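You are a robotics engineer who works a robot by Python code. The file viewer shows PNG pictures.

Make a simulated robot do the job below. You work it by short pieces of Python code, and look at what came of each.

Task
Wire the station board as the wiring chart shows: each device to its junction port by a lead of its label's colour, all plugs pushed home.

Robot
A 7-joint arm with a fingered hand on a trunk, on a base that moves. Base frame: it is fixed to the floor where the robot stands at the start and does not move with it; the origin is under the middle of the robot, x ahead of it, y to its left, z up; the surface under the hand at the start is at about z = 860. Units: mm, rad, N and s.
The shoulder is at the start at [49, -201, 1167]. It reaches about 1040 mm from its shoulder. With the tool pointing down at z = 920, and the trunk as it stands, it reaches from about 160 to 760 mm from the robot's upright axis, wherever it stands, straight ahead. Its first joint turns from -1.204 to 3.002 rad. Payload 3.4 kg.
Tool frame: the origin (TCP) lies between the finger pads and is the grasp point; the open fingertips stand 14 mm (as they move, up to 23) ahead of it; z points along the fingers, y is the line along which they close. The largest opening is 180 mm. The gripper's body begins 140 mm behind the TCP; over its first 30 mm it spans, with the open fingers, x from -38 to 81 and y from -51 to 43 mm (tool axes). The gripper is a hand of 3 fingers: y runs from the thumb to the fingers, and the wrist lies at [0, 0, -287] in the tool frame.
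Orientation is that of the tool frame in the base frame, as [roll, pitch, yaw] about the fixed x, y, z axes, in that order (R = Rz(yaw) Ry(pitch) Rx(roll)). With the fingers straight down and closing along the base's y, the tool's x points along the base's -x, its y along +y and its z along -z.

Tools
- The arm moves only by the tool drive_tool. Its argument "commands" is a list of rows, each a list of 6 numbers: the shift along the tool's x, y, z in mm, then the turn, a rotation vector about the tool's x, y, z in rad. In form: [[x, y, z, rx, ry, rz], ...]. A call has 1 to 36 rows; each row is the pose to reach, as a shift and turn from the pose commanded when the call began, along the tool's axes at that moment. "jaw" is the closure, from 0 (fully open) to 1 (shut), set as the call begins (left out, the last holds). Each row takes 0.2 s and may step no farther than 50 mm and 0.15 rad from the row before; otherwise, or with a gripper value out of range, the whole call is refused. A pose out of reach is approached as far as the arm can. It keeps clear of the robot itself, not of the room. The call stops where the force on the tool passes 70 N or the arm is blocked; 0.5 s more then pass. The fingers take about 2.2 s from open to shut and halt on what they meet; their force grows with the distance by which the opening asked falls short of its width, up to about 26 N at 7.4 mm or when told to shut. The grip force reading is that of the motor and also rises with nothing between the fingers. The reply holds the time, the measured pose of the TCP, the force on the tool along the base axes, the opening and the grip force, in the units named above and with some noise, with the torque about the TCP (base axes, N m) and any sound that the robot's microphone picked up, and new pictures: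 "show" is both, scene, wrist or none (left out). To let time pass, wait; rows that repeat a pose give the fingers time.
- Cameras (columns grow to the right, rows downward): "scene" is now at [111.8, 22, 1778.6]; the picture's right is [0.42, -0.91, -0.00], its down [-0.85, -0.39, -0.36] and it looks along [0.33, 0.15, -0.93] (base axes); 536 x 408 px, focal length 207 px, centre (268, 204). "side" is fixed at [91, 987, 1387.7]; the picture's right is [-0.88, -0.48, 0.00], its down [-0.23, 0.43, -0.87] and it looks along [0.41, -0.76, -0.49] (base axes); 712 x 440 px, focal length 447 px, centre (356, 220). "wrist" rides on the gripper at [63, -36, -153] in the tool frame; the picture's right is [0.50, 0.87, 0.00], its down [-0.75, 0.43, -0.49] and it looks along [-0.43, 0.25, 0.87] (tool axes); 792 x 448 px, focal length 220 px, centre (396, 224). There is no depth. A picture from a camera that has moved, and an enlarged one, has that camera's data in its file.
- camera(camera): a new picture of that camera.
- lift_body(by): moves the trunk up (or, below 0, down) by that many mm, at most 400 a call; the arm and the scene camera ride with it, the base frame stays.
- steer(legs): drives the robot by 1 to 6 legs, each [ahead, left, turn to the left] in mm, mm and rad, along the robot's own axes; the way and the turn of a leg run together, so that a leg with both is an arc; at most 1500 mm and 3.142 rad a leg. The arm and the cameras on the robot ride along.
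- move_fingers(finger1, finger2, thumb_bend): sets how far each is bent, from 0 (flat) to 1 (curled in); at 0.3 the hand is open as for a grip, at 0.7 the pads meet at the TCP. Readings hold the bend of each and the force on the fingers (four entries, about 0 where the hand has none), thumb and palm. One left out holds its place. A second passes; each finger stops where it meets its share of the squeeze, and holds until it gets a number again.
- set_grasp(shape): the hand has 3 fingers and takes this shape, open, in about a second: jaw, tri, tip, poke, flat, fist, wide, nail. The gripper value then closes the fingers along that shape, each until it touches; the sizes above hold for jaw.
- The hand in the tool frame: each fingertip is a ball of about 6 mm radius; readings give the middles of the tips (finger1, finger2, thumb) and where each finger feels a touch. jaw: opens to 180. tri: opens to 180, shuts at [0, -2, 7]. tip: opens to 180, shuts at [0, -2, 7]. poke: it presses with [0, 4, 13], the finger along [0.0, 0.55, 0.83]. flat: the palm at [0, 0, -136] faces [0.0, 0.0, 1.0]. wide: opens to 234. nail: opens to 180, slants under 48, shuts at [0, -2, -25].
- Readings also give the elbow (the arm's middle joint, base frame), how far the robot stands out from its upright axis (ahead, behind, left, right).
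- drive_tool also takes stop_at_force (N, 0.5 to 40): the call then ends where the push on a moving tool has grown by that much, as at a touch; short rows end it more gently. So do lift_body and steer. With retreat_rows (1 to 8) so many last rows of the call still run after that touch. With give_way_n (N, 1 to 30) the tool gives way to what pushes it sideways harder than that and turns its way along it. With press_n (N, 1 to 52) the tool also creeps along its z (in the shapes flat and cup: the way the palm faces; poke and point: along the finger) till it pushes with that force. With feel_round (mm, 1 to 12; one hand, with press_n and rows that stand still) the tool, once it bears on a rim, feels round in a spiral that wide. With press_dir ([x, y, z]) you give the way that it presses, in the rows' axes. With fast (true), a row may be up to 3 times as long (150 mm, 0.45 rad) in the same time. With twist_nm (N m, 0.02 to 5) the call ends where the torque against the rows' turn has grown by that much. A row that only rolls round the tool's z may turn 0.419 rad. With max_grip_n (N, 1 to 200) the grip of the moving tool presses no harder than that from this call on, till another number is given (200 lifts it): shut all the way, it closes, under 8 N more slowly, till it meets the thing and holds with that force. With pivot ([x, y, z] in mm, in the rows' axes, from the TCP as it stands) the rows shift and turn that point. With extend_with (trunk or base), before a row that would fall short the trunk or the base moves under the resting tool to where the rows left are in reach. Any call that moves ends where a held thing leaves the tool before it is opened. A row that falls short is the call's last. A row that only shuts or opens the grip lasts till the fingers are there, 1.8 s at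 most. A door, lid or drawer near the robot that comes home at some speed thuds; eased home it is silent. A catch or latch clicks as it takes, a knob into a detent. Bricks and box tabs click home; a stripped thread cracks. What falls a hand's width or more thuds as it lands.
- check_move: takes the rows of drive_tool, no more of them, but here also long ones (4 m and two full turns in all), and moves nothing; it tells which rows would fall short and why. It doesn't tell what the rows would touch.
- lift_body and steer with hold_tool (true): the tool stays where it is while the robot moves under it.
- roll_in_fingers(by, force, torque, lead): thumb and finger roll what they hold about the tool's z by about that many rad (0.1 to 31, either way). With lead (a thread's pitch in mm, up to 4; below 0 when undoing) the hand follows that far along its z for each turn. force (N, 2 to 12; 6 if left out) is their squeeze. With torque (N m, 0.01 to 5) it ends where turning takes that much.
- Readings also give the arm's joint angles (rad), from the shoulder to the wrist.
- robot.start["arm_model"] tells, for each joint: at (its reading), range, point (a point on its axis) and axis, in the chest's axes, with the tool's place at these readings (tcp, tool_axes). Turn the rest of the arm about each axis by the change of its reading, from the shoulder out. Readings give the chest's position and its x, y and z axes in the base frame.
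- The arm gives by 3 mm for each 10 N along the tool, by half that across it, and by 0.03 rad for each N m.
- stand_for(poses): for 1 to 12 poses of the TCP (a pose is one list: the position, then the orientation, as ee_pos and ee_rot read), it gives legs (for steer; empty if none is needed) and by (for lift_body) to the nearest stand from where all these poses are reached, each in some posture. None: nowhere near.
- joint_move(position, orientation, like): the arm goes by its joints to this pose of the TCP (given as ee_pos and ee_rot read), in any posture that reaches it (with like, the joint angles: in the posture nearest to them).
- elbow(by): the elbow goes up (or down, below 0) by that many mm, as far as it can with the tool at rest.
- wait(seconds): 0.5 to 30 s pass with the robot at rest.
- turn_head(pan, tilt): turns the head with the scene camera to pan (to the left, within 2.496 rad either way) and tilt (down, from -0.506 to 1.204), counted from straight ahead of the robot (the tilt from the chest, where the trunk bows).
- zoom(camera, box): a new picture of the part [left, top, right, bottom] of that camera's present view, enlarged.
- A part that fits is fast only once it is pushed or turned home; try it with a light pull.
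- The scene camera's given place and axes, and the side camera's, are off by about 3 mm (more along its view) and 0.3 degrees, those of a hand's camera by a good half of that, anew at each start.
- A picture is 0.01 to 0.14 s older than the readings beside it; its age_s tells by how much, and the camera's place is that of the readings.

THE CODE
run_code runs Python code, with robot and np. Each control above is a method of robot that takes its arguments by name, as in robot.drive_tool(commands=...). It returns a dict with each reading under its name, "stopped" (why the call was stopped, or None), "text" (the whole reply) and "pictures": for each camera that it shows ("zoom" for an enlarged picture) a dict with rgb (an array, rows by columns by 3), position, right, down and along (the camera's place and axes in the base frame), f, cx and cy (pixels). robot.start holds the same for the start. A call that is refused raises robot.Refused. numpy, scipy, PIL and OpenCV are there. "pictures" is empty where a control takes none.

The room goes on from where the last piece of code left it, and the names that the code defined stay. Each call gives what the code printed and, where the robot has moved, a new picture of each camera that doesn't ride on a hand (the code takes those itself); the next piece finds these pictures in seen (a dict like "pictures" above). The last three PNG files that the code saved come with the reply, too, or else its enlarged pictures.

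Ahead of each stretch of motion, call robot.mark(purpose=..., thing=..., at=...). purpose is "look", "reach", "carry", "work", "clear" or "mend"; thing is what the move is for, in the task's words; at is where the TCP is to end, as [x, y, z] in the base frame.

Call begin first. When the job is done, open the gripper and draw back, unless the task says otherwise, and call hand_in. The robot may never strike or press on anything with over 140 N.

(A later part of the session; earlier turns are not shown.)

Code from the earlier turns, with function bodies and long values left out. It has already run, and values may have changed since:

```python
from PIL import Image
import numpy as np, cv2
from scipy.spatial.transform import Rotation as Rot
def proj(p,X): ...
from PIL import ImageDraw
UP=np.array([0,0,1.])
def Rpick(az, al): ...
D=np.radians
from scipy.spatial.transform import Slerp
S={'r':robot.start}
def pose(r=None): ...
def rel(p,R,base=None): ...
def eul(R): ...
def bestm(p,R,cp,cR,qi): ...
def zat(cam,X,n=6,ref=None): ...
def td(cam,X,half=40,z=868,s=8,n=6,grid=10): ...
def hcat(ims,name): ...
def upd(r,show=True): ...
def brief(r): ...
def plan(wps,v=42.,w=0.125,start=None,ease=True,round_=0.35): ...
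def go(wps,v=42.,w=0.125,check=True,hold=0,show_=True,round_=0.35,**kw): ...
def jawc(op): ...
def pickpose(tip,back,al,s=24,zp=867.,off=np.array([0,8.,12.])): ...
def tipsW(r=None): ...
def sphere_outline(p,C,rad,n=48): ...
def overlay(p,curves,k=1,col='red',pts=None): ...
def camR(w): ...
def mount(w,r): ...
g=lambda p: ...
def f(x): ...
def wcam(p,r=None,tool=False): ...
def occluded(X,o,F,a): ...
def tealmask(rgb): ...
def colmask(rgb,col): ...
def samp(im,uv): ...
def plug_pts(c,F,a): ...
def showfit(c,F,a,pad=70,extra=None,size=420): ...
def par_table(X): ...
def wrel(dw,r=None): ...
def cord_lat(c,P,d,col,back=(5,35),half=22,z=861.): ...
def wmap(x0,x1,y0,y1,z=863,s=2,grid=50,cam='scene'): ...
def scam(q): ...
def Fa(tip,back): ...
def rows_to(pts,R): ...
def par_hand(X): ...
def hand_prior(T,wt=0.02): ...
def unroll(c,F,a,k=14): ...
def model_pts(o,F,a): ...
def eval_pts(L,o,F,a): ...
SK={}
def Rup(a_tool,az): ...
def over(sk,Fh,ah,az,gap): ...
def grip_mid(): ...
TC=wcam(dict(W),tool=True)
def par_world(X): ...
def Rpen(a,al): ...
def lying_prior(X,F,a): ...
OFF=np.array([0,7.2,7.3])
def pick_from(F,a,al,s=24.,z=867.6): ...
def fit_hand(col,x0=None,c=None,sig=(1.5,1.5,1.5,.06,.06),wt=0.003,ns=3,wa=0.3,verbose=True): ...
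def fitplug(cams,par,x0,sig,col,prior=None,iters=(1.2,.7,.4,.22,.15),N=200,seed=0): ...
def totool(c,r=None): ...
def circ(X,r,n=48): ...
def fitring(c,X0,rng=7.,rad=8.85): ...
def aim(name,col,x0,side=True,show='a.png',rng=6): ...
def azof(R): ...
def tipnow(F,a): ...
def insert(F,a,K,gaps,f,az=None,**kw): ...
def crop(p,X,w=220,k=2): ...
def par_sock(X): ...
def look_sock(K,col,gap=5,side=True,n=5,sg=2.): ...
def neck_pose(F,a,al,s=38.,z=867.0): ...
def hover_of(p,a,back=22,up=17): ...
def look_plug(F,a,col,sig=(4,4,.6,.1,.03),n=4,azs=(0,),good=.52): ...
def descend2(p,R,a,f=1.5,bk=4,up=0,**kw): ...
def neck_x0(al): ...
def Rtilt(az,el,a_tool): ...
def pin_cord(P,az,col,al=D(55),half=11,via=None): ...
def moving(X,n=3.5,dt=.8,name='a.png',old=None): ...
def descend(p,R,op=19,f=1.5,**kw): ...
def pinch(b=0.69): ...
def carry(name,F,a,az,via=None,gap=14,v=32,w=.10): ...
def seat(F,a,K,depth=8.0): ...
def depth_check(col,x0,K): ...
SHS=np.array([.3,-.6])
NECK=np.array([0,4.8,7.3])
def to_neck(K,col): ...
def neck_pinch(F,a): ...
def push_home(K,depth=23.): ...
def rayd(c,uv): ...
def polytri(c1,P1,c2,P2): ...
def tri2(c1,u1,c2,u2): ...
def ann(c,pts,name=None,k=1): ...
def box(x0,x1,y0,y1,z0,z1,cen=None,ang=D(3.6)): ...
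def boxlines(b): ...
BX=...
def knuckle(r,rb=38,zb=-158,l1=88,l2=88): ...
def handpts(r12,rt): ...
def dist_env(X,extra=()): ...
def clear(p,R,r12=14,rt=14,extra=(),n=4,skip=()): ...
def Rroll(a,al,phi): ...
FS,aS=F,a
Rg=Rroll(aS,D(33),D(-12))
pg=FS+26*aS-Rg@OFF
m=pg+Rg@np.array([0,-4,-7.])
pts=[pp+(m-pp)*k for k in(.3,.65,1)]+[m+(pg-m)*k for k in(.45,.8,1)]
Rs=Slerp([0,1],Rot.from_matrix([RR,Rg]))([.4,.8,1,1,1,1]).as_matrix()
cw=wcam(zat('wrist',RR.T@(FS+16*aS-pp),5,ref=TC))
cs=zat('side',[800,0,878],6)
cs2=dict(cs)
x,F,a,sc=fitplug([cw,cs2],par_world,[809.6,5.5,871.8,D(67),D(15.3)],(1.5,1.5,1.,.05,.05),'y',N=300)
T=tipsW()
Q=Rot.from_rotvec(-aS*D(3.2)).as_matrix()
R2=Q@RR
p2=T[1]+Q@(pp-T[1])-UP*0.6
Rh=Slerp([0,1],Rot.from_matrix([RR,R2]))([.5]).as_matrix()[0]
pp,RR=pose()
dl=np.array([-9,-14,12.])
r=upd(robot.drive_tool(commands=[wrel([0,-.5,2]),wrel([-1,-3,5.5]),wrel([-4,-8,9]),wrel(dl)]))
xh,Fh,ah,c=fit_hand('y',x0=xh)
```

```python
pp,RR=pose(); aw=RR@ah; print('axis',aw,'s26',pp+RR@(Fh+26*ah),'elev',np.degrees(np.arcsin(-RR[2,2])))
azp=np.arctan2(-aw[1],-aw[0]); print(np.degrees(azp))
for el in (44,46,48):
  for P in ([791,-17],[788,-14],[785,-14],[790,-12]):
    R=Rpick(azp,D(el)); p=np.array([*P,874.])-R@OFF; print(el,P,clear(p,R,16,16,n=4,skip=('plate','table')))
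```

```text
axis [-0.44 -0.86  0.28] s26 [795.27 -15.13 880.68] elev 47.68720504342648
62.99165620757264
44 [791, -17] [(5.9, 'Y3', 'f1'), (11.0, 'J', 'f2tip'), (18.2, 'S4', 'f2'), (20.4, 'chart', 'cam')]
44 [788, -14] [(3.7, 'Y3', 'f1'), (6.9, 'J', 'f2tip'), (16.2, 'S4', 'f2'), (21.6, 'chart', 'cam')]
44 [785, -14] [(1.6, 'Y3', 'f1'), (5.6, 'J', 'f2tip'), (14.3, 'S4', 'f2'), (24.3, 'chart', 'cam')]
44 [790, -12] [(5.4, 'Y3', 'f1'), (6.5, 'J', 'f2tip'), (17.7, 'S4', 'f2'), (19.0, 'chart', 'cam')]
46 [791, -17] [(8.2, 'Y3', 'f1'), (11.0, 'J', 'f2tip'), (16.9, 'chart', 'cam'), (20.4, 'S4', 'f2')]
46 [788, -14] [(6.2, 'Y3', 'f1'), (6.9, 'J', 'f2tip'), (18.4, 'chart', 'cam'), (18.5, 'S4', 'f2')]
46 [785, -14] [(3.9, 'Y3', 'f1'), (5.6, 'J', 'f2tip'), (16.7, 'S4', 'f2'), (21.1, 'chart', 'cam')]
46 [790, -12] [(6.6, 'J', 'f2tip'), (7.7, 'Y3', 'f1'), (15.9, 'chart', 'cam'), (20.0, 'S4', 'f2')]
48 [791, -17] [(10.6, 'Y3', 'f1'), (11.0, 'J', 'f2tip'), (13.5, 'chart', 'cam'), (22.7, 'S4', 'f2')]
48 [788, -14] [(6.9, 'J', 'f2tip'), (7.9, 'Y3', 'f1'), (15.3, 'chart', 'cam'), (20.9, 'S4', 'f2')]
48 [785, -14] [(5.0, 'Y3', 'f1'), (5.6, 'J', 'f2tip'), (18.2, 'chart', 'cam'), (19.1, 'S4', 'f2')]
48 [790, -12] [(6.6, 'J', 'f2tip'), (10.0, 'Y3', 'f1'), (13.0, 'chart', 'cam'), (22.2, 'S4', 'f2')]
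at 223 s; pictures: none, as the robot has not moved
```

```python
R=Rpick(azp,D(46.5)); p=np.array([793.5,-15.5,879.])-R@OFF
print(clear(p,R,17,17,n=4))
r=go([(p,R)],v=4,w=.06,stop_at_force=3)
r=upd(robot.move_fingers(finger1=.655,finger2=.655))
pp,RR=pose()
cw=wcam(zat('wrist',np.array([0,2,16.]),5,ref=TC)); cs=zat('side',[795,-10,878],6)
cs2=dict(cs); cs2['position']=cs['position']-SHS[0]*np.array(cs['right'])-SHS[1]*np.array(cs['down'])
x,F,a,sc=fitplug([cw,cs2],par_world,[798,-7,875,azp,D(8)],(3,3,1.5,.08,.1),'y',N=300)
print(x[:3],np.degrees(x[3:]),sc,'s26',F+26*a,'in tool',RR.T@(F+26*a-pp),'axis',RR.T@a,tipsW())
hcat([showfit(cw,F,a,size=500,pad=200),showfit(cs2,F,a,size=500,pad=200)],'a.png')
```

```text
[(6.3, 'plate', 'f2tip'), (10.8, 'J', 'f2tip'), (12.3, 'table', 'f1tip'), (13.8, 'Y3', 'f1')]
t 224.3 stop: None | p [794.7, -16.1, 890.3] F [0.0, -0.2, 2.8] M [0.02, -0.04, -0.02] open 10.0 grip 4.2 
   ff [4.9, 4.1, 0.0, 0.1, 0.0, 0.0] tips [[7.0, 7.9, 8.0], [-13.6, 6.6, 10.3], [0.1, -15.9, 6.6]] q [1.276, 0.571, -1.672, 1.398, 1.658, -0.546, 2.71]
   >> ['touch: [[3.6, 8.6, 9.7], [-9.1, 7.6, 10.2], -]', "joints allow a turn about the tool's z of: [0.349, -5.585]"]
t 225.6 stop: None | p [794.3, -15.8, 889.5] F [0.1, 0.1, -0.3] M [0.02, -0.02, -0.01] open 14.2 grip 0.1 
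   ff [0.0, 0.1, 0.1, 0.0, 0.0, 0.0] tips [[15.0, 8.6, 8.2], [-15.0, 8.0, 7.7], [0.1, -15.9, 6.6]] q [1.276, 0.569, -1.674, 1.396, 1.658, -0.548, 2.712]
   >> ['mean force: [0.16, -0.34, 0.39]']
[799.15  -6.85 876.7 ] [60.17  4.02] 0.9377487050025233 s26 [794.19 -15.5  877.4 ] in tool [-0.22  8.15  8.95] axis [-0.05  0.68 -0.73] [[807.39 -23.12 877.62]
 [780.66  -9.5  878.42]
 [801.65  -1.49 895.62]]
at 226 s; pictures: scene, side, a.png
```

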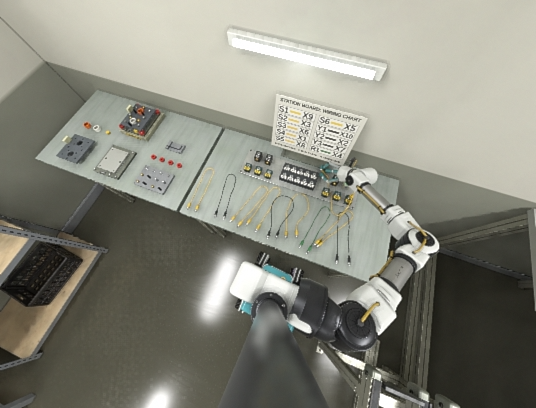

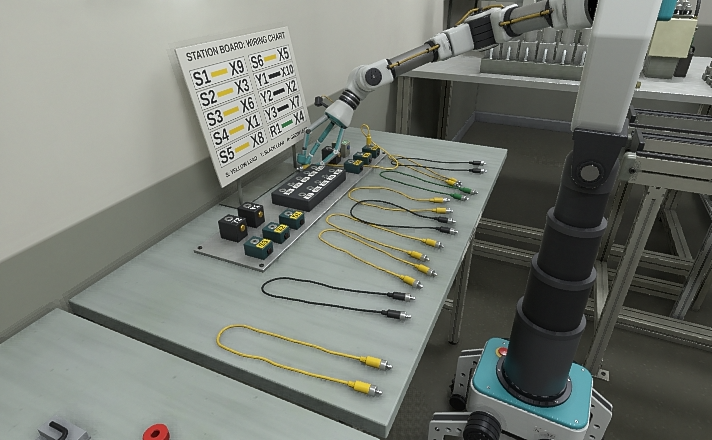

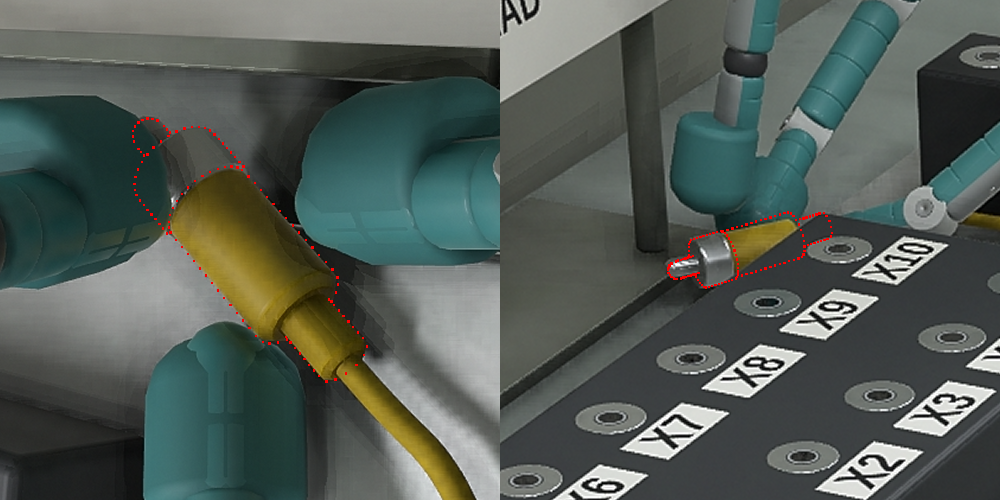

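```python
def gripangle(ah):
    r=S['r']; T=np.array(r['fingertips']); t=r.get('touch')
    if not t or t[0] is None or t[1] is None: return None
    n=np.cross([1,0,0],ah); n/=np.linalg.norm(n); n*=np.sign(n[1])
    v=[np.array(t[i],float)-T[i] for i in(0,1)]
    return round(float(np.degrees(np.arctan2((v[0]+v[1])@n,abs(v[0][0])+abs(v[1][0])))),1),round(float(np.linalg.norm(T[0]-T[1])),1)
r=upd(robot.drive_tool(commands=[wrel([0,0,-1.2]),wrel([0,0,-2.4])],stop_at_force=2))
print(tipsW())
r=pinch()
xh,Fh,ah,c=fit_hand('y',x0=[0,7,9,D(3),D(42)]); print(gripangle(ah))
hcat([showfit(c,Fh,ah,size=500,pad=200)],'a.png')
```

```text
t 226.6 stop: None | p [794.4, -16.1, 886.8] F [0.5, 0.0, -0.2] M [-0.05, -0.03, 0.05] open 14.2 grip 0.0 
   ff [0.0, 0.0, 0.0, 0.0, 0.0, 0.1] tips [[15.0, 8.6, 8.2], [-14.3, 8.7, 7.3], [0.1, -15.9, 6.6]] q [1.272, 0.565, -1.674, 1.389, 1.658, -0.546, 2.709]
   >> ["joints allow a turn about the tool's z of: [0.349, -5.585]"]
[[807.49 -23.42 874.92]
 [781.03 -10.82 875.53]
 [801.75  -1.79 892.92]]
t 227.7 stop: None | p [794.3, -15.7, 886.7] F [0.9, -0.2, 0.1] M [-0.01, -0.01, -0.01] open 9.9 grip 6.2 
   ff [6.0, 6.0, 0.0, 0.1, 0.0, 0.0] tips [[11.0, 5.4, 8.9], [-11.1, 5.8, 8.3], [0.1, -15.9, 6.6]] q [1.272, 0.565, -1.674, 1.389, 1.658, -0.546, 2.709]
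   >> ['mean force: [0.25, -0.02, -0.03]', 'touch: [[6.3, 6.4, 9.4], [-7.3, 6.1, 7.6], -]']
[[805.11 -18.71 876.53]
 [785.06  -9.39 876.67]] [0.67, 0.67, 0.65]
hand fit [ 0.03  4.92 11.97] yaw/al [ 0.18 40.48] s_pinch 27.0 high 1.7 sc 0.482 tip [  0.13 -16.83  37.45] others [([0.0, 40.0], 0.481), ([0.0, 40.0], 0.481)]
(5.8, 22.1)
at 228 s; pictures: scene, side, a.png
```

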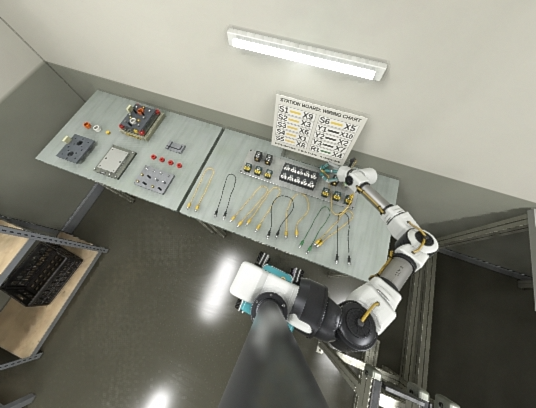

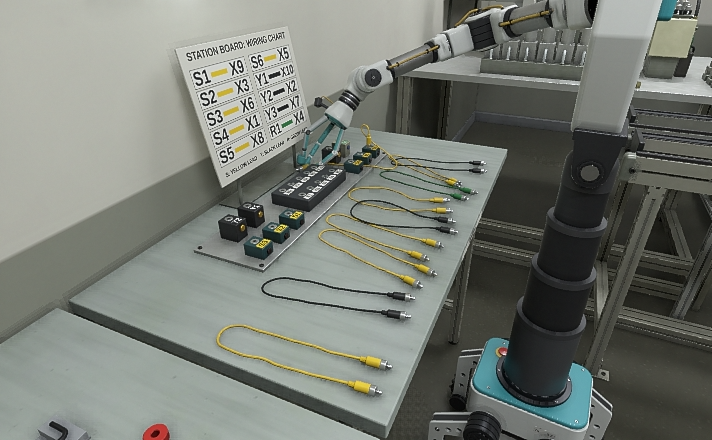

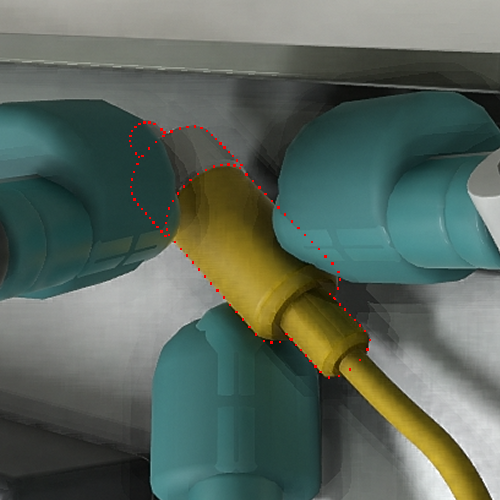

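```python
BX['plate']=box(614,793,-240,440,860,868)
def pathcheck(wps,F=None,a=None,v=32,w=.10,r12=13,rt=16.5,extra=(),verbose=False):
    pl=plan(wps,v,w); worst={}
    for i,(q,Q) in enumerate(pl):
        cl=clear(q,Q,r12,rt,extra=extra,n=3,skip=('table','plate'))
        s=''
        if F is not None:
            X=q+np.array([F-9.5*a,F,F+20*a])@Q.T; de=dist_env(X,extra); k=min(de,key=lambda k:(de[k]-[2.5,7,7]).min()); s=(round(float((de[k]-[2.5,7,7]).min()),1),k)
        if verbose: print(i,q.round(),cl[:2],s)
        for d,k,nm in cl:
            if k not in worst or d<worst[k][0]: worst[k]=(d,nm,i)
    t=robot.check_move(commands=[[float(x) for x in rel(*q)] for q in pl[:36]])['text'].split('\n')[0]
    print(len(pl),'rows;',sorted([(v_[0],k,v_[1],v_[2]) for k,v_ in worst.items()])[:4],t)
    return pl
pp,RR=pose(); pX,RX=over(SK['X5'],Fh,ah,D(150),14)
Rm=Slerp([0,1],Rot.from_matrix([RR,RX]))([.04,.45,.93]).as_matrix()
wps=[(pp+[-12,-8,40],Rm[0]),(np.array([722,-5,975.]),Rm[1]),(pX+[6,8,24],Rm[2]),(pX,RX)]
pl=pathcheck(wps,Fh,ah,v=14,w=.10,verbose=True)
```

```text
0 [792. -17. 893.] [(12.7, 'Y3', 'f1'), (14.1, 'J', 'f2tip')] (5.0, 'plate')
1 [788. -20. 906.] [(14.1, 'J', 'f2tip'), (14.5, 'Y3', 'f1')] (16.0, 'plate')
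2 [784. -22. 919.] [(17.9, 'J', 'f2tip'), (20.8, 'Y3', 'f1')] (20.6, 'J')
3 [778. -22. 930.] [(23.9, 'J', 'f2tip'), (28.8, 'chart', 'f1')] (18.3, 'J')
4 [770. -20. 936.] [(27.0, 'J', 'f2tip'), (34.7, 'chart', 'f1')] (15.7, 'J')
5 [763. -18. 942.] [(30.9, 'J', 'f2tip'), (41.4, 'chart', 'f1')] (16.8, 'J')
6 [756. -15. 948.] [(35.3, 'J', 'f2tip'), (48.5, 'chart', 'f1')] (20.7, 'J')
7 [749. -13. 954.] [(40.1, 'J', 'f2tip'), (55.7, 'chart', 'f1')] (25.1, 'J')
8 [741. -11. 960.] [(45.2, 'J', 'f2tip'), (62.7, 'chart', 'f1')] (29.4, 'J')
9 [734.  -9. 965.] [(50.6, 'J', 'f2tip'), (69.3, 'S4', 'f2tip')] (33.3, 'J')
10 [727.  -6. 971.] [(56.2, 'J', 'f2tip'), (72.3, 'S4', 'f2tip')] (37.4, 'J')
11 [721.  -3. 975.] [(59.7, 'J', 'f2tip'), (75.1, 'S4', 'f2tip')] (39.4, 'J')
12 [717.   1. 975.] [(60.2, 'J', 'f2tip'), (76.6, 'S4', 'f2tip')] (38.5, 'J')
13 [713.   5. 976.] [(60.8, 'J', 'f2tip'), (78.4, 'S4', 'f2tip')] (37.5, 'J')
14 [709.   9. 976.] [(60.9, 'J', 'thtip'), (80.4, 'S4', 'f2tip')] (36.6, 'J')
15 [705.  14. 976.] [(60.3, 'J', 'thtip'), (82.8, 'S4', 'f2tip')] (36.0, 'J')
16 [702.  18. 976.] [(59.7, 'J', 'thtip'), (85.5, 'S4', 'f2tip')] (35.5, 'J')
17 [698.  22. 976.] [(59.2, 'J', 'thtip'), (88.5, 'S4', 'f2tip')] (35.3, 'J')
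18 [694.  26. 977.] [(58.6, 'J', 'thtip'), (91.8, 'S4', 'f2tip')] (35.3, 'J')
19 [690.  30. 977.] [(58.0, 'J', 'thtip'), (95.3, 'S4', 'f2tip')] (35.5, 'J')
20 [686.  34. 976.] [(56.7, 'J', 'thtip'), (98.1, 'S4', 'f2tip')] (35.1, 'J')
21 [682.  33. 967.] [(46.5, 'J', 'thtip'), (90.7, 'S4', 'f2tip')] (25.8, 'J')
22 [680.  29. 957.] [(36.6, 'J', 'thtip'), (82.2, 'S4', 'f2tip')] (16.5, 'J')
23 [679.  28. 953.] [(32.6, 'J', 'thtip'), (78.9, 'S4', 'f2tip')] (12.8, 'J')
24 rows; [(12.7, 'Y3', 'f1', 0), (14.1, 'J', 'f2tip', 0), (15.4, 'chart', 'cam', 0), (69.3, 'S4', 'f2tip', 9)] every row is in reach
at 228 s; pictures: scene, side
```

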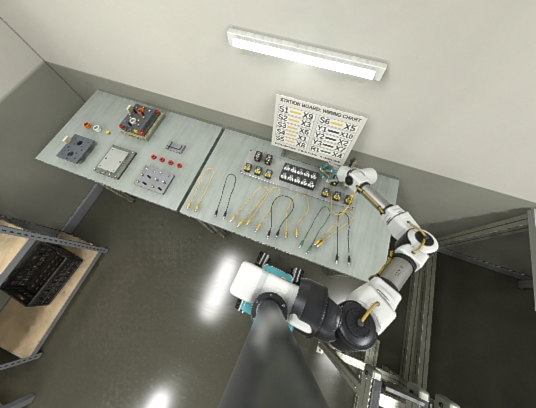

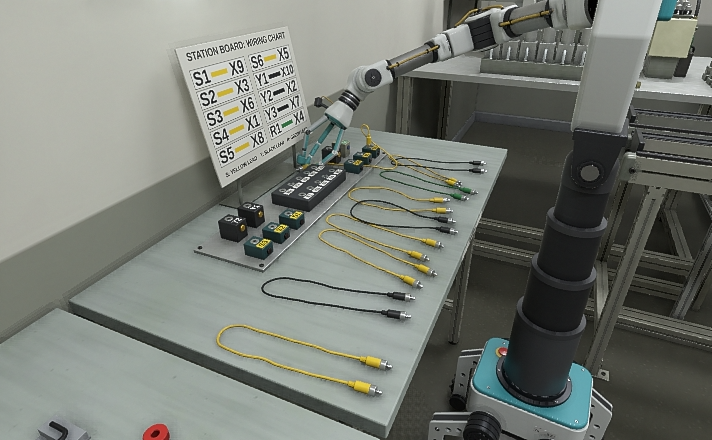

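```python
robot.mark(purpose='carry',thing='yellow lead plug to junction port X5',at=[float(v) for v in pX])
r=go(wps,v=14,w=.10,check=False)
print(gripangle(ah))
xh,Fh,ah,K=aim('X5','y',xh)
```

```text
t 233.4 stop: None | p [678.3, 28.4, 953.1] F [0.8, -0.5, 0.1] M [-0.03, 0.0, 0.02] open 10.4 grip 6.1 
   ff [6.1, 6.1, 0.0, 0.0, 0.1, 0.0] tips [[10.9, 7.7, 9.2], [-11.1, 5.8, 8.3], [0.1, -15.9, 6.6]] q [1.691, 0.044, -2.21, 1.808, 1.005, -1.45, 2.475]
   >> ['touch: [[7.8, 6.7, 9.3], [-7.1, 7.1, 9.3], -]', "joints allow a turn about the tool's z of: [1.92, -5.585]"]
(7.6, 22.1)
hand fit [-0.11  5.6  12.1 ] yaw/al [ 1.95 40.59] s_pinch 27.3 high 1.3 sc 0.510 tip [  1.03 -16.19  37.53] others [([2.0, 40.6], 0.508)]
joint fit [-0.03  5.56 11.89] [ 1.95 40.48] side shift [-0.6  -2.38] | ring wrist [686.61  24.44 899.77] 1.04 side [685.21  25.84 899.77] 1.13 -> [686.98  23.73 898.94]
tip-socket [ 2.32 -0.28 15.26] axis [-0.02 -0.03  1.  ]
at 233 s; pictures: scene, side, a.png
```

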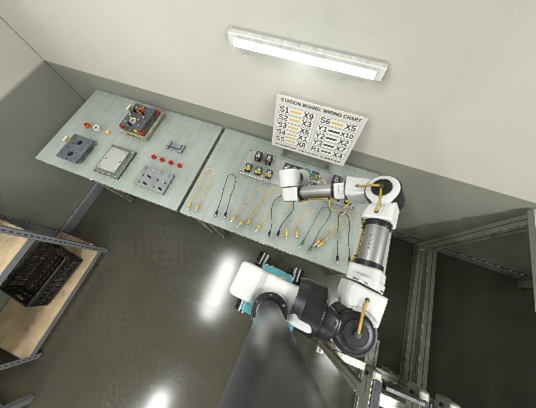

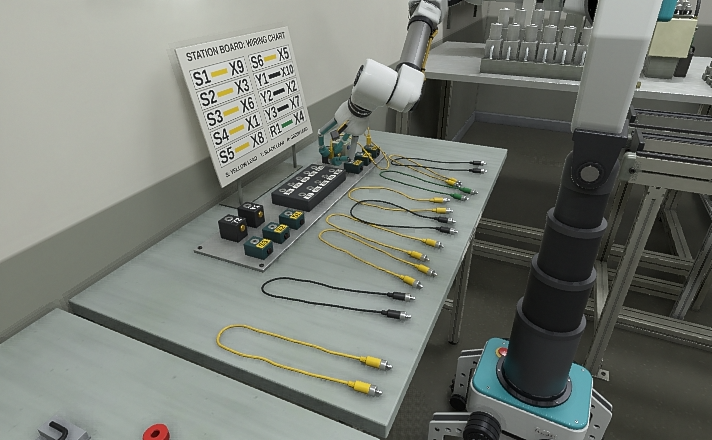

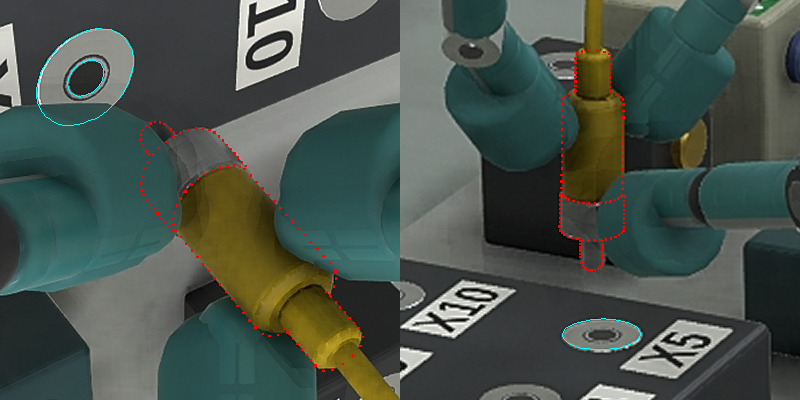

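```python
def seat(F,a,K,depth=6.5,f=4):
    pp,RR=pose(); p0,R=over(K,F,a,azof(RR),0)
    pl=plan([(p0+UP*6,R)],v=5,w=.05,ease=False)+[(p0+UP*g,R) for g in (4,2,.3,-1.4,-3.1,-4.8,-depth)]
    r=upd(robot.drive_tool(commands=[[float(x) for x in rel(*q)] for q in pl],stop_at_force=f)); print('tip-socket (rigid)',tipnow(F,a)-K)
    return r
r=seat(Fh,ah,K)
print(gripangle(ah))
F,a,ims=look_sock(K,'y',gap=6.5); hcat(ims,'a.png')
T=tipsW(); print('mid-K',(T[0]+T[1])/2-K,'th',T[2]-K)
c=zat('side',[690,-60,940],4); Image.fromarray(c['rgb']).resize((1068,660),Image.LANCZOS).save('c.png')
```

```text
t 235.6 stop: None | p [676.3, 28.7, 934.7] F [0.0, -0.2, 4.6] M [-0.02, -0.01, -0.03] open 11.8 grip 6.1 
   ff [6.2, 6.5, 0.0, 0.0, 0.1, 0.0] tips [[10.9, 8.8, 9.2], [-10.8, 7.5, 9.0], [0.1, -15.9, 6.6]] q [1.6, 0.033, -2.18, 1.742, 0.972, -1.501, 2.423]
   >> ['touch: [[6.7, 8.0, 8.5], [-6.6, 7.3, 9.6], -]', "joints allow a turn about the tool's z of: [1.92, -5.585]"]
tip-socket (rigid) [-0.41 -1.39 -3.13]
(-5.6, 21.7)
in socket: face-K [-0.28 -0.8   8.33] axis [ 0.02 -0.02  1.  ] sc 1.00 [-1.21 -1.34]
mid-K [-0.23 -1.16 34.17] th [-17.61   8.5   20.4 ]
at 236 s; pictures: scene, side, a.png, c.png
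```

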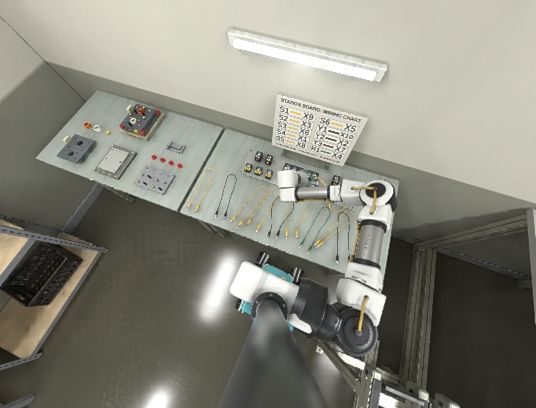

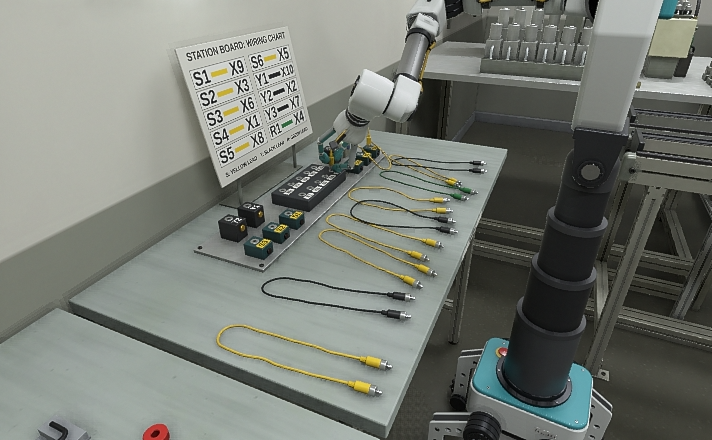

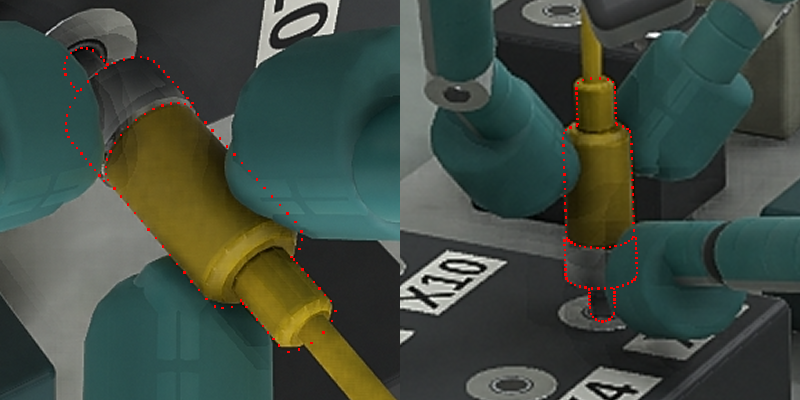

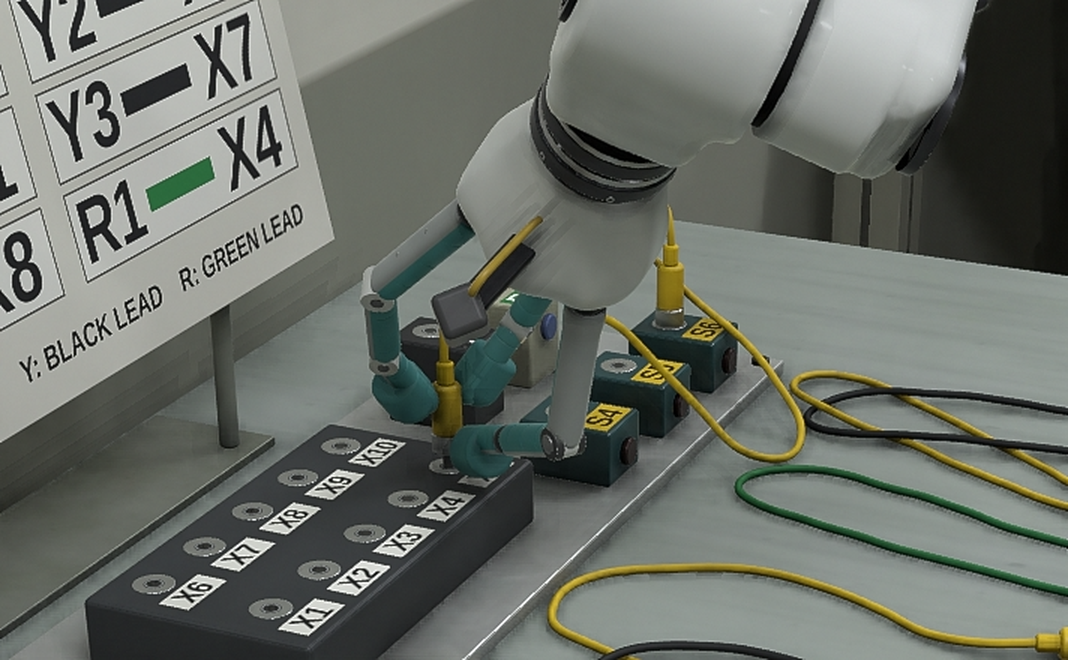

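```python
def cropat(c,X,half_mm,size=520,extra=None):
    k=c['f']/((np.array(X)-c['position'])@c['along']); cen=proj(c,np.array(X,float)); hw=half_mm*k; kk=size/(2*hw)
    im=Image.fromarray(c['rgb']).transform((size,size),Image.AFFINE,(1/kk,0,cen[0]-hw,0,1/kk,cen[1]-hw),Image.BICUBIC); 
    im=Image.fromarray((255*(np.asarray(im)/255.)**.65).astype(np.uint8)); d=ImageDraw.Draw(im)
    for e in extra or []: d.line([tuple(x) for x in (proj(c,np.array(e))-cen+hw)*kk],fill='cyan')
    return im
def avgz(cam,X,n,k=4,ref=None):
    ps=[zat(cam,X,n,ref=ref) for i in range(k)]; c=dict(ps[0]); c['rgb']=np.mean([p['rgb'] for p in ps],0).astype(np.uint8); return c
pp,RR=pose()
cw=wcam(avgz('wrist',RR.T@(K+UP*8-pp),6,ref=TC)); cs=avgz('side',K+UP*10,6)
K1,s1=fitring(cw,K,3); K2,s2=fitring(cs,K,4); print(K1,s1,K2,s2)
hcat([cropat(cw,K1+UP*5,18),cropat(cs,K2+UP*5,18)],'a.png')
```

```text
[686.48  22.33 898.94] 0.4680970311164856 [690.58  20.33 898.94] 0.7097387909889221
at 236 s; pictures: a.png
```

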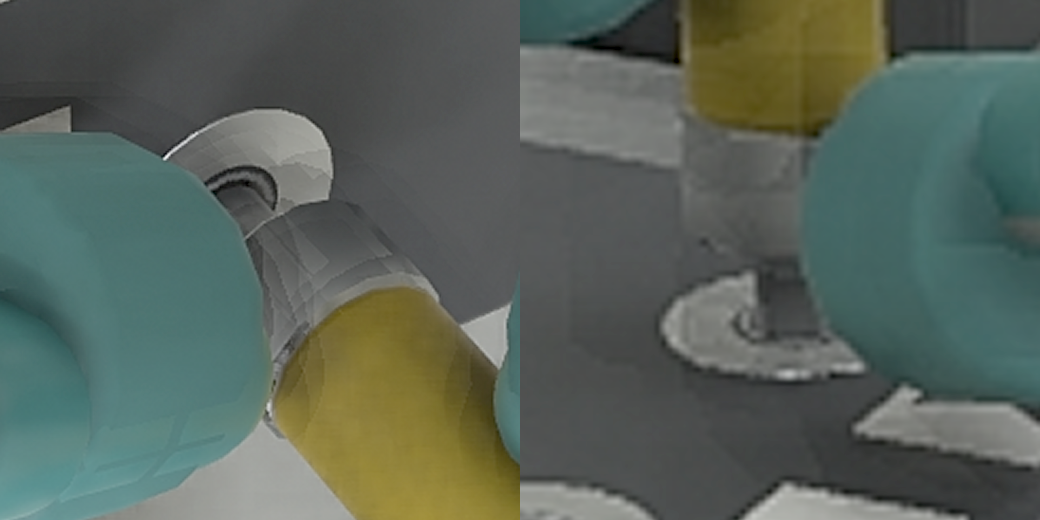

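```python
pp,RR=pose(); h=-RR[:,1].copy(); h[2]=0; h/=np.linalg.norm(h)
r=upd(robot.drive_tool(commands=[wrel(h*.3*d-UP*d) for d in (1.5,3,4.2)],stop_at_force=6))
print(gripangle(ah))
F,a,ims=look_sock(K,'y',gap=6.5)
T=tipsW(); print('mid-K',(T[0]+T[1])/2-K,'th',T[2]-K)
pp,RR=pose()
cw=wcam(avgz('wrist',RR.T@(K+UP*8-pp),6,k=2,ref=TC)); cs=avgz('side',K+UP*10,6)
hcat([cropat(cw,K1+UP*5,18),cropat(cs,K2+UP*5,18)],'a.png')
```

```text
t 236.5 stop: None | p [676.7, 29.7, 931.2] F [0.0, -0.5, 6.1] M [-0.05, -0.07, -0.01] open 13.3 grip 6.7 
   ff [6.6, 6.6, 0.0, 0.0, 0.0, 0.0] tips [[11.4, 10.2, 9.0], [-11.0, 9.0, 9.4], [0.1, -15.9, 6.6]] q [1.593, 0.03, -2.182, 1.735, 0.965, -1.501, 2.426]
   >> ['touch: [[7.2, 9.6, 9.0], [-6.8, 10.3, 8.2], -]', "joints allow a turn about the tool's z of: [1.92, -5.585]"]
(-1.7, 22.4)
in socket: face-K [ 0.47 -0.48  5.86] axis [ 0.06 -0.06  1.  ] sc 1.06 [-0.58 -1.78]
mid-K [ 1.26 -0.6  31.56] th [-17.17   9.5   16.89]
at 236 s; pictures: scene, side, a.png
```

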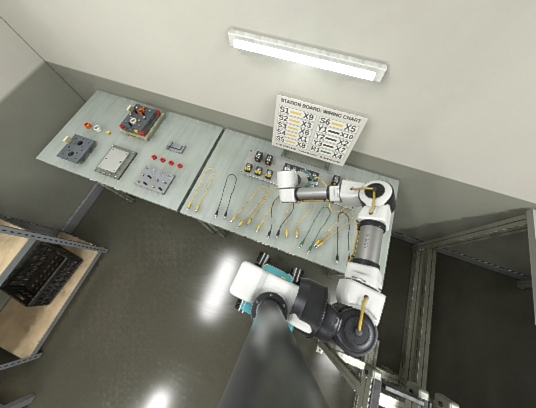

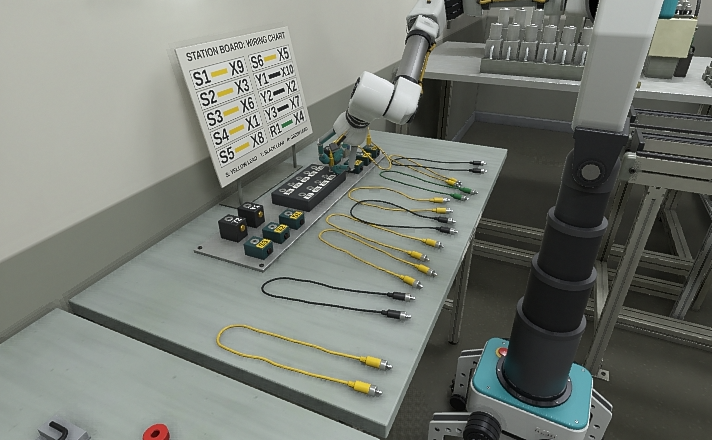

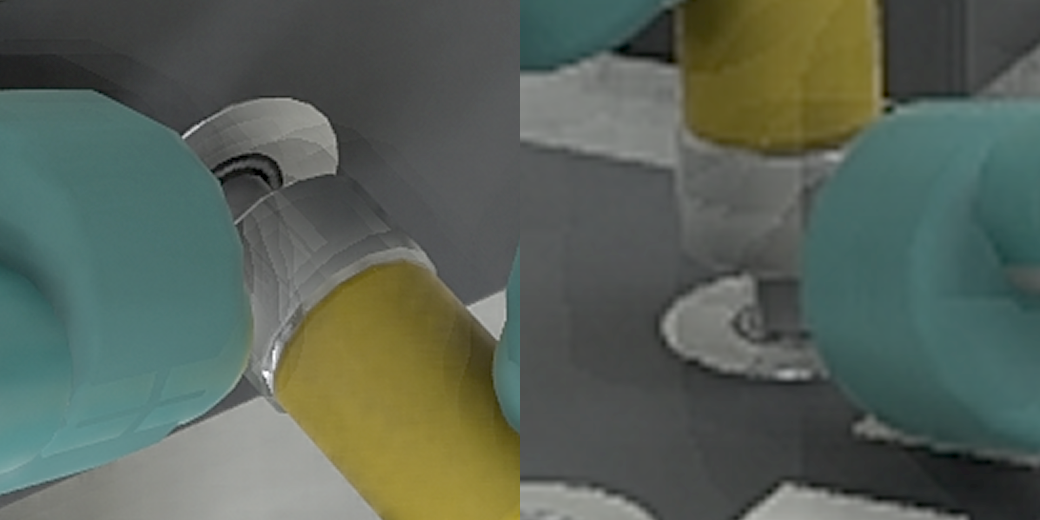

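```python
robot.mark(purpose='work',thing='push yellow plug home in X5',at=[float(v) for v in pose()[0]-UP*6])
r=upd(robot.drive_tool(commands=[wrel(h*l-UP*d) for d,l in ((1,1.5),(2.4,2.3),(3.8,2.9),(5.2,3.5))],stop_at_force=8))
print(gripangle(ah))
F,a,ims=look_sock(K,'y',gap=4.5)
T=tipsW(); print('mid-K',(T[0]+T[1])/2-K,'th',T[2]-K)
pp,RR=pose()
cw=wcam(avgz('wrist',RR.T@(K+UP*8-pp),6,k=2,ref=TC)); cs=avgz('side',K+UP*10,6)
hcat([cropat(cw,K1+UP*5,18),cropat(cs,K2+UP*5,18)],'a.png')
```

```text
t 237.7 stop: None | p [673.6, 31.2, 926.1] F [-1.1, -0.4, 4.9] M [-0.06, -0.03, -0.01] open 13.8 grip 6.8 
   ff [5.9, 6.1, 0.0, 0.0, 0.1, 0.0] tips [[10.5, 11.3, 9.1], [-11.0, 9.0, 9.4], [0.1, -15.9, 6.6]] q [1.581, 0.023, -2.187, 1.731, 0.958, -1.504, 2.433]
   >> ['touch: [[6.7, 10.3, 8.3], [-7.1, 10.3, 9.1], -]', "joints allow a turn about the tool's z of: [1.92, -5.585]"]
(-3.6, 21.6)
in socket: face-K [-0.3  -0.44  6.57] axis [-0.01 -0.    1.  ] sc 1.14 [-0.95 -0.95]
mid-K [-1.65  0.33 26.84] th [-20.25  10.95  11.77]
at 238 s; pictures: scene, side, a.png
```

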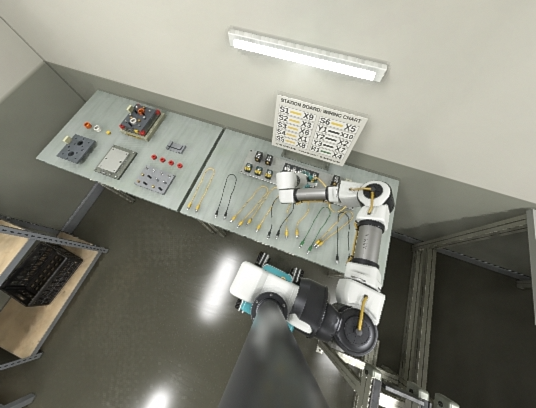

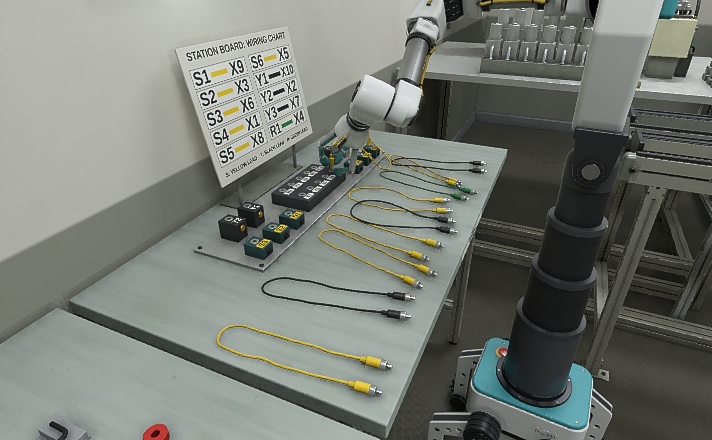

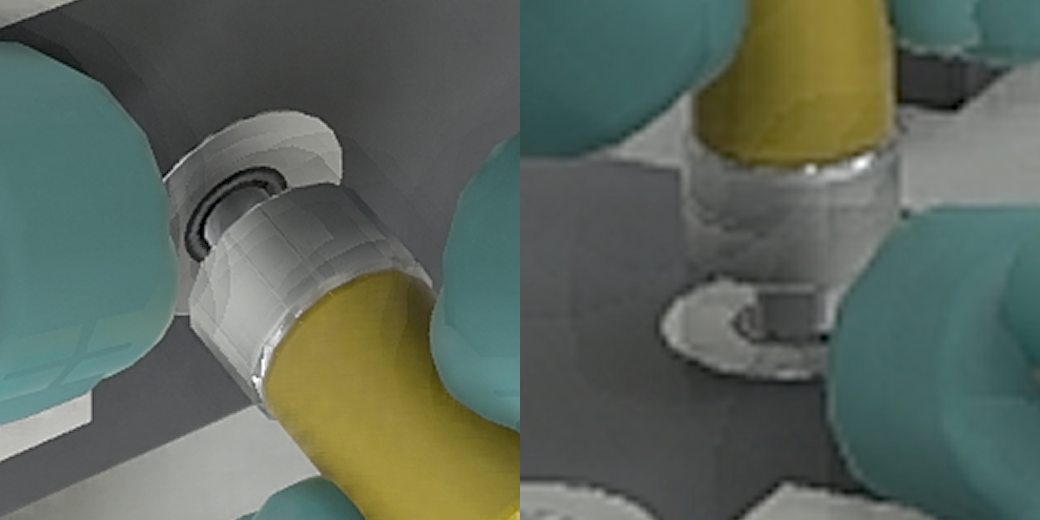

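```python
def to_neck(K,col,op=42,bias=2.,side=True):
    pp,RR=pose(); h=-RR[:,1].copy(); h[2]=0; h/=np.linalg.norm(h)
    tg=K+UP*44.3-h*bias-RR@NECK; dl=tg-pp; z=dl[2]
    r=upd(robot.drive_tool(commands=[wrel([0,0,1.5]),wrel([0,0,min(4.5,z*.4)]),wrel(dl*[.4,.4,.65]),wrel(dl*[.85,.85,.92]),wrel(dl)],jaw=jawc(op)))
    F,a,ims=look_sock(K,col,gap=6.3,side=side); pp,RR=pose(); e=RR.T@(F+38*a-pp)-NECK; print('neck error (tool)',e,'world',RR@e)
    return F,a,ims
robot.mark(purpose='reach',thing='neck of the yellow plug in X5',at=[float(v) for v in K+UP*44.3-pose()[1]@NECK])
F,a,ims=to_neck(K,'y'); hcat(ims,'a.png')
c=zat('side',[690,-60,940],4); Image.fromarray(c['rgb']).resize((1068,660),Image.LANCZOS).save('c.png')
```

```text
t 239.1 stop: None | p [682.2, 27.1, 942.9] F [0.2, 0.6, -0.5] M [0.01, -0.05, 0.01] open 42.0 grip 0.1 
   ff [0.1, 0.1, 0.0, 0.0, 0.0, 0.0] tips [[23.7, 13.9, 8.4], [-23.3, 14.1, 7.1], [-0.9, -27.9, 7.1]] q [1.607, 0.045, -2.162, 1.745, 0.974, -1.508, 2.403]
   >> ["joints allow a turn about the tool's z of: [1.92, -5.585]"]
in socket: face-K [ 0.92 -0.22  7.2 ] axis [ 0.01 -0.04  1.  ] sc 1.23 [ 0.23 -0.16]
neck error (tool) [-1.29  1.9  -3.09] world [-1.07 -0.72  3.63]
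at 239 s; pictures: scene, side, a.png, c.png
```

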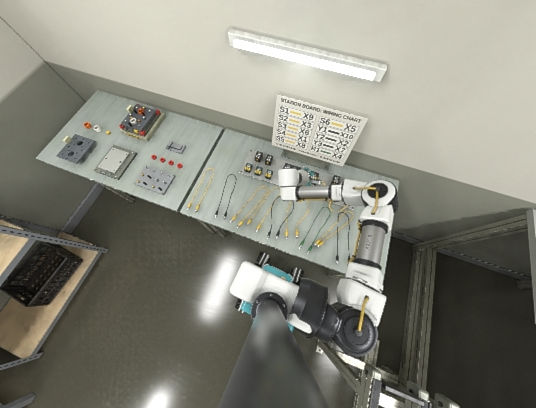

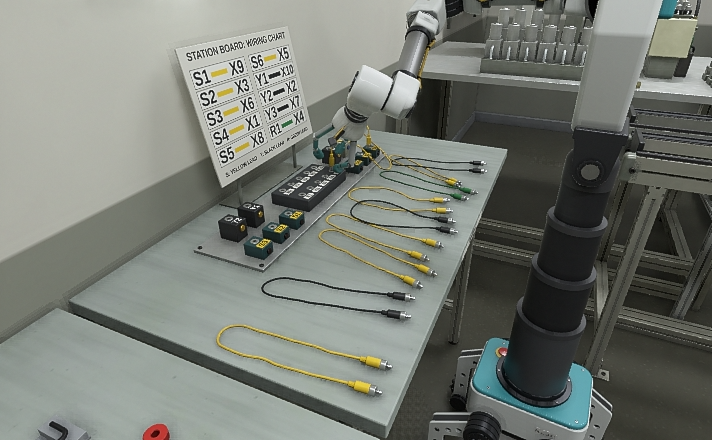

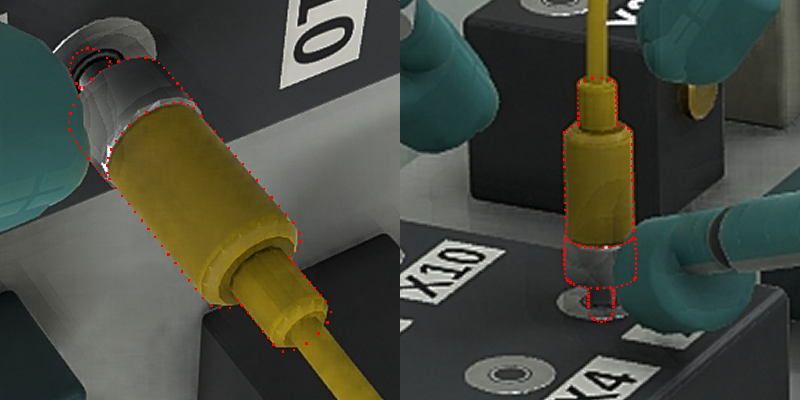

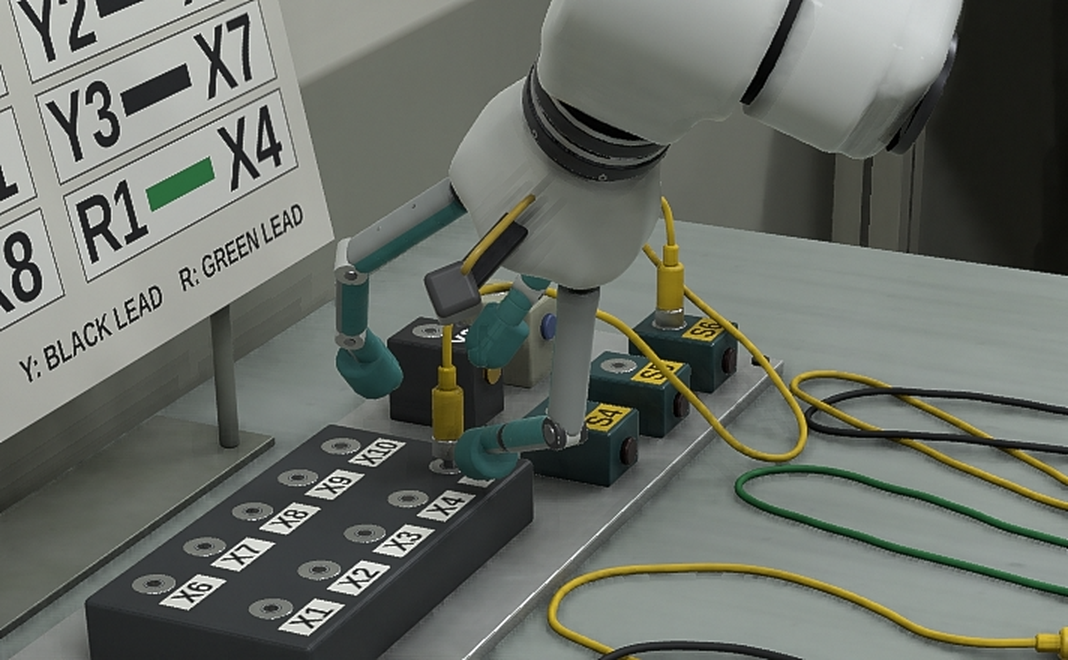

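```python
def neck_pinch(F,a,back=.6):
    pp,RR=pose(); h=-RR[:,1].copy(); h[2]=0; h/=np.linalg.norm(h); e=F+37.7*a-h*back-(pp+RR@NECK)
    if np.linalg.norm(e)>1.5: upd(robot.drive_tool(commands=[wrel(e*.6),wrel(e)]))
    r=upd(robot.move_fingers(finger1=0.71,finger2=0.71)); T=tipsW(); print('mid-neck',(T[0]+T[1])/2-(F+37.7*a)); return r
r=neck_pinch(F,a)
F2,a2,ims=look_sock(K,'y',gap=7); hcat(ims,'a.png'); T=tipsW(); print((T[0]+T[1])/2-K,T[2]-K)
```

```text
t 239.8 stop: None | p [680.4, 26.7, 945.3] F [-0.9, 0.0, 0.4] M [0.0, -0.02, 0.01] open 42.0 grip 0.0 
   ff [0.0, 0.0, 0.0, 0.0, 0.0, 0.1] tips [[23.7, 13.9, 8.4], [-23.3, 14.1, 7.1], [-0.9, -27.9, 7.1]] q [1.613, 0.051, -2.159, 1.754, 0.976, -1.513, 2.403]
   >> ["joints allow a turn about the tool's z of: [1.92, -5.585]"]
t 241.1 stop: None | p [680.2, 26.9, 945.1] F [-0.1, -0.6, 3.4] M [-0.02, 0.02, 0.01] open 17.7 grip 2.3 
   ff [2.3, 2.5, 0.0, 0.0, 0.0, 0.0] tips [[9.1, 3.7, 7.5], [-9.4, 4.3, 7.0], [-0.9, -27.9, 7.1]] q [1.613, 0.051, -2.159, 1.756, 0.976, -1.513, 2.403]
   >> ['mean force: [-0.02, -0.01, 0.46]', 'touch: [[4.0, 4.1, 6.6], [-3.6, 4.1, 7.4], -]']
mid-neck [-1.58  0.65 -1.59]
in socket: face-K [ 0.07 -0.21  5.58] axis [-0.02  0.    1.  ] sc 1.09 [-0.19 -1.73]
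[-0.21 -0.97 43.28] [-21.95   9.98  22.65]
at 241 s; pictures: scene, side, a.png
```

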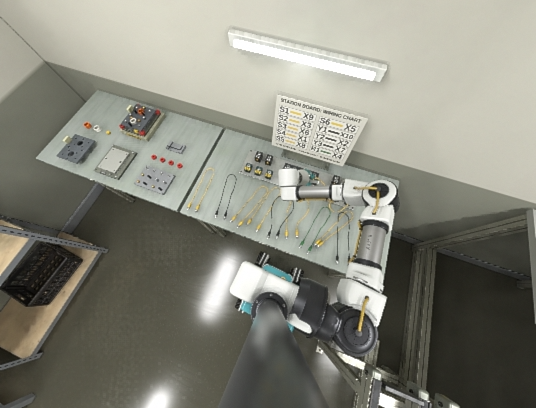

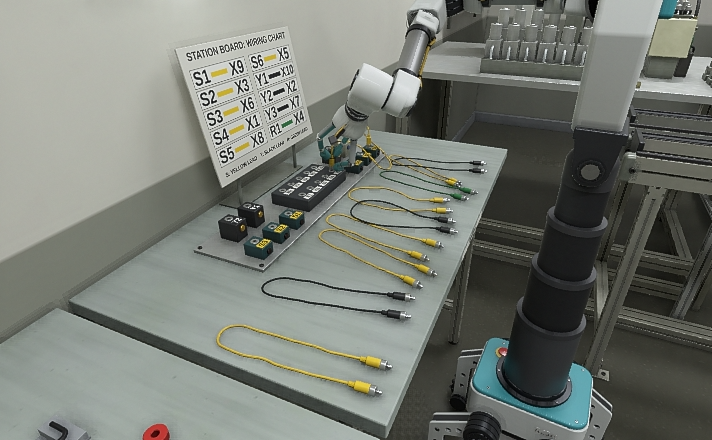

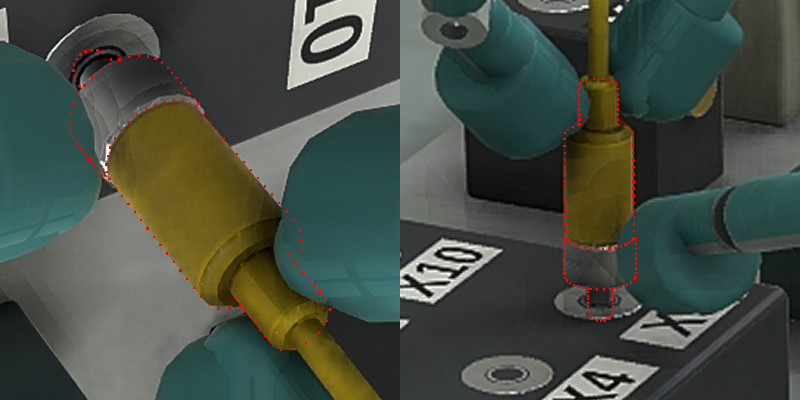

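```python
def push_home(K,depth=18.,lat=.40,**kw):
    pp,RR=pose(); T=tipsW(); mid=(T[0]+T[1])/2; e=K-mid; hgt=-e[2]; e[2]=0
    h=-RR[:,1].copy(); h[2]=0; h/=np.linalg.norm(h); d0=max(hgt-42.,0)
    rows=[wrel(e*.55-UP*d0*.3)] if np.linalg.norm(e)>2 else []
    rows+=[wrel(e-UP*(d0*.8+.5))]
    for d in np.linspace(2.5,depth,7): rows.append(wrel(e+h*lat*d-UP*(d0+d)))
    r=upd(robot.drive_tool(commands=rows,stop_at_force=22,**kw)); T=tipsW(); print('height',round(hgt,1),'tips-K',(T[0]+T[1])/2-K,'thumb',T[2]-K)
    return r,h
robot.mark(purpose='work',thing='push yellow plug home in X5',at=[float(v) for v in pose()[0]-UP*16])
r,h=push_home(K,depth=16,max_grip_n=14)
F2,a2,ims=look_sock(K,'y',gap=2,sg=3); hcat(ims,'a.png')
```

```text
t 243.4 stop: None | p [677.0, 31.8, 934.5] F [0.4, -0.3, 10.1] M [-0.09, -0.07, -0.02] open 22.5 grip 8.2 
   ff [9.0, 7.3, 0.0, 0.1, 0.0, 0.0] tips [[5.9, 10.3, 6.7], [-8.4, 9.8, 7.4], [-0.9, -27.9, 7.1]] q [1.6, 0.028, -2.18, 1.74, 0.969, -1.506, 2.426]
   >> ['touch: [[2.7, 8.4, 8.2], [-6.4, 8.1, 7.6], -]', "joints allow a turn about the tool's z of: [1.92, -5.585]", 'heard: snap']
height 43.3 tips-K [-0.05  0.86 36.88] thumb [-24.97  14.91  11.94]
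in socket: face-K [0.19 0.34 2.09] axis [-0.1   0.09  0.99] sc 1.06 [ 0.11 -1.1 ]
at 243 s; pictures: scene, side, a.png
```

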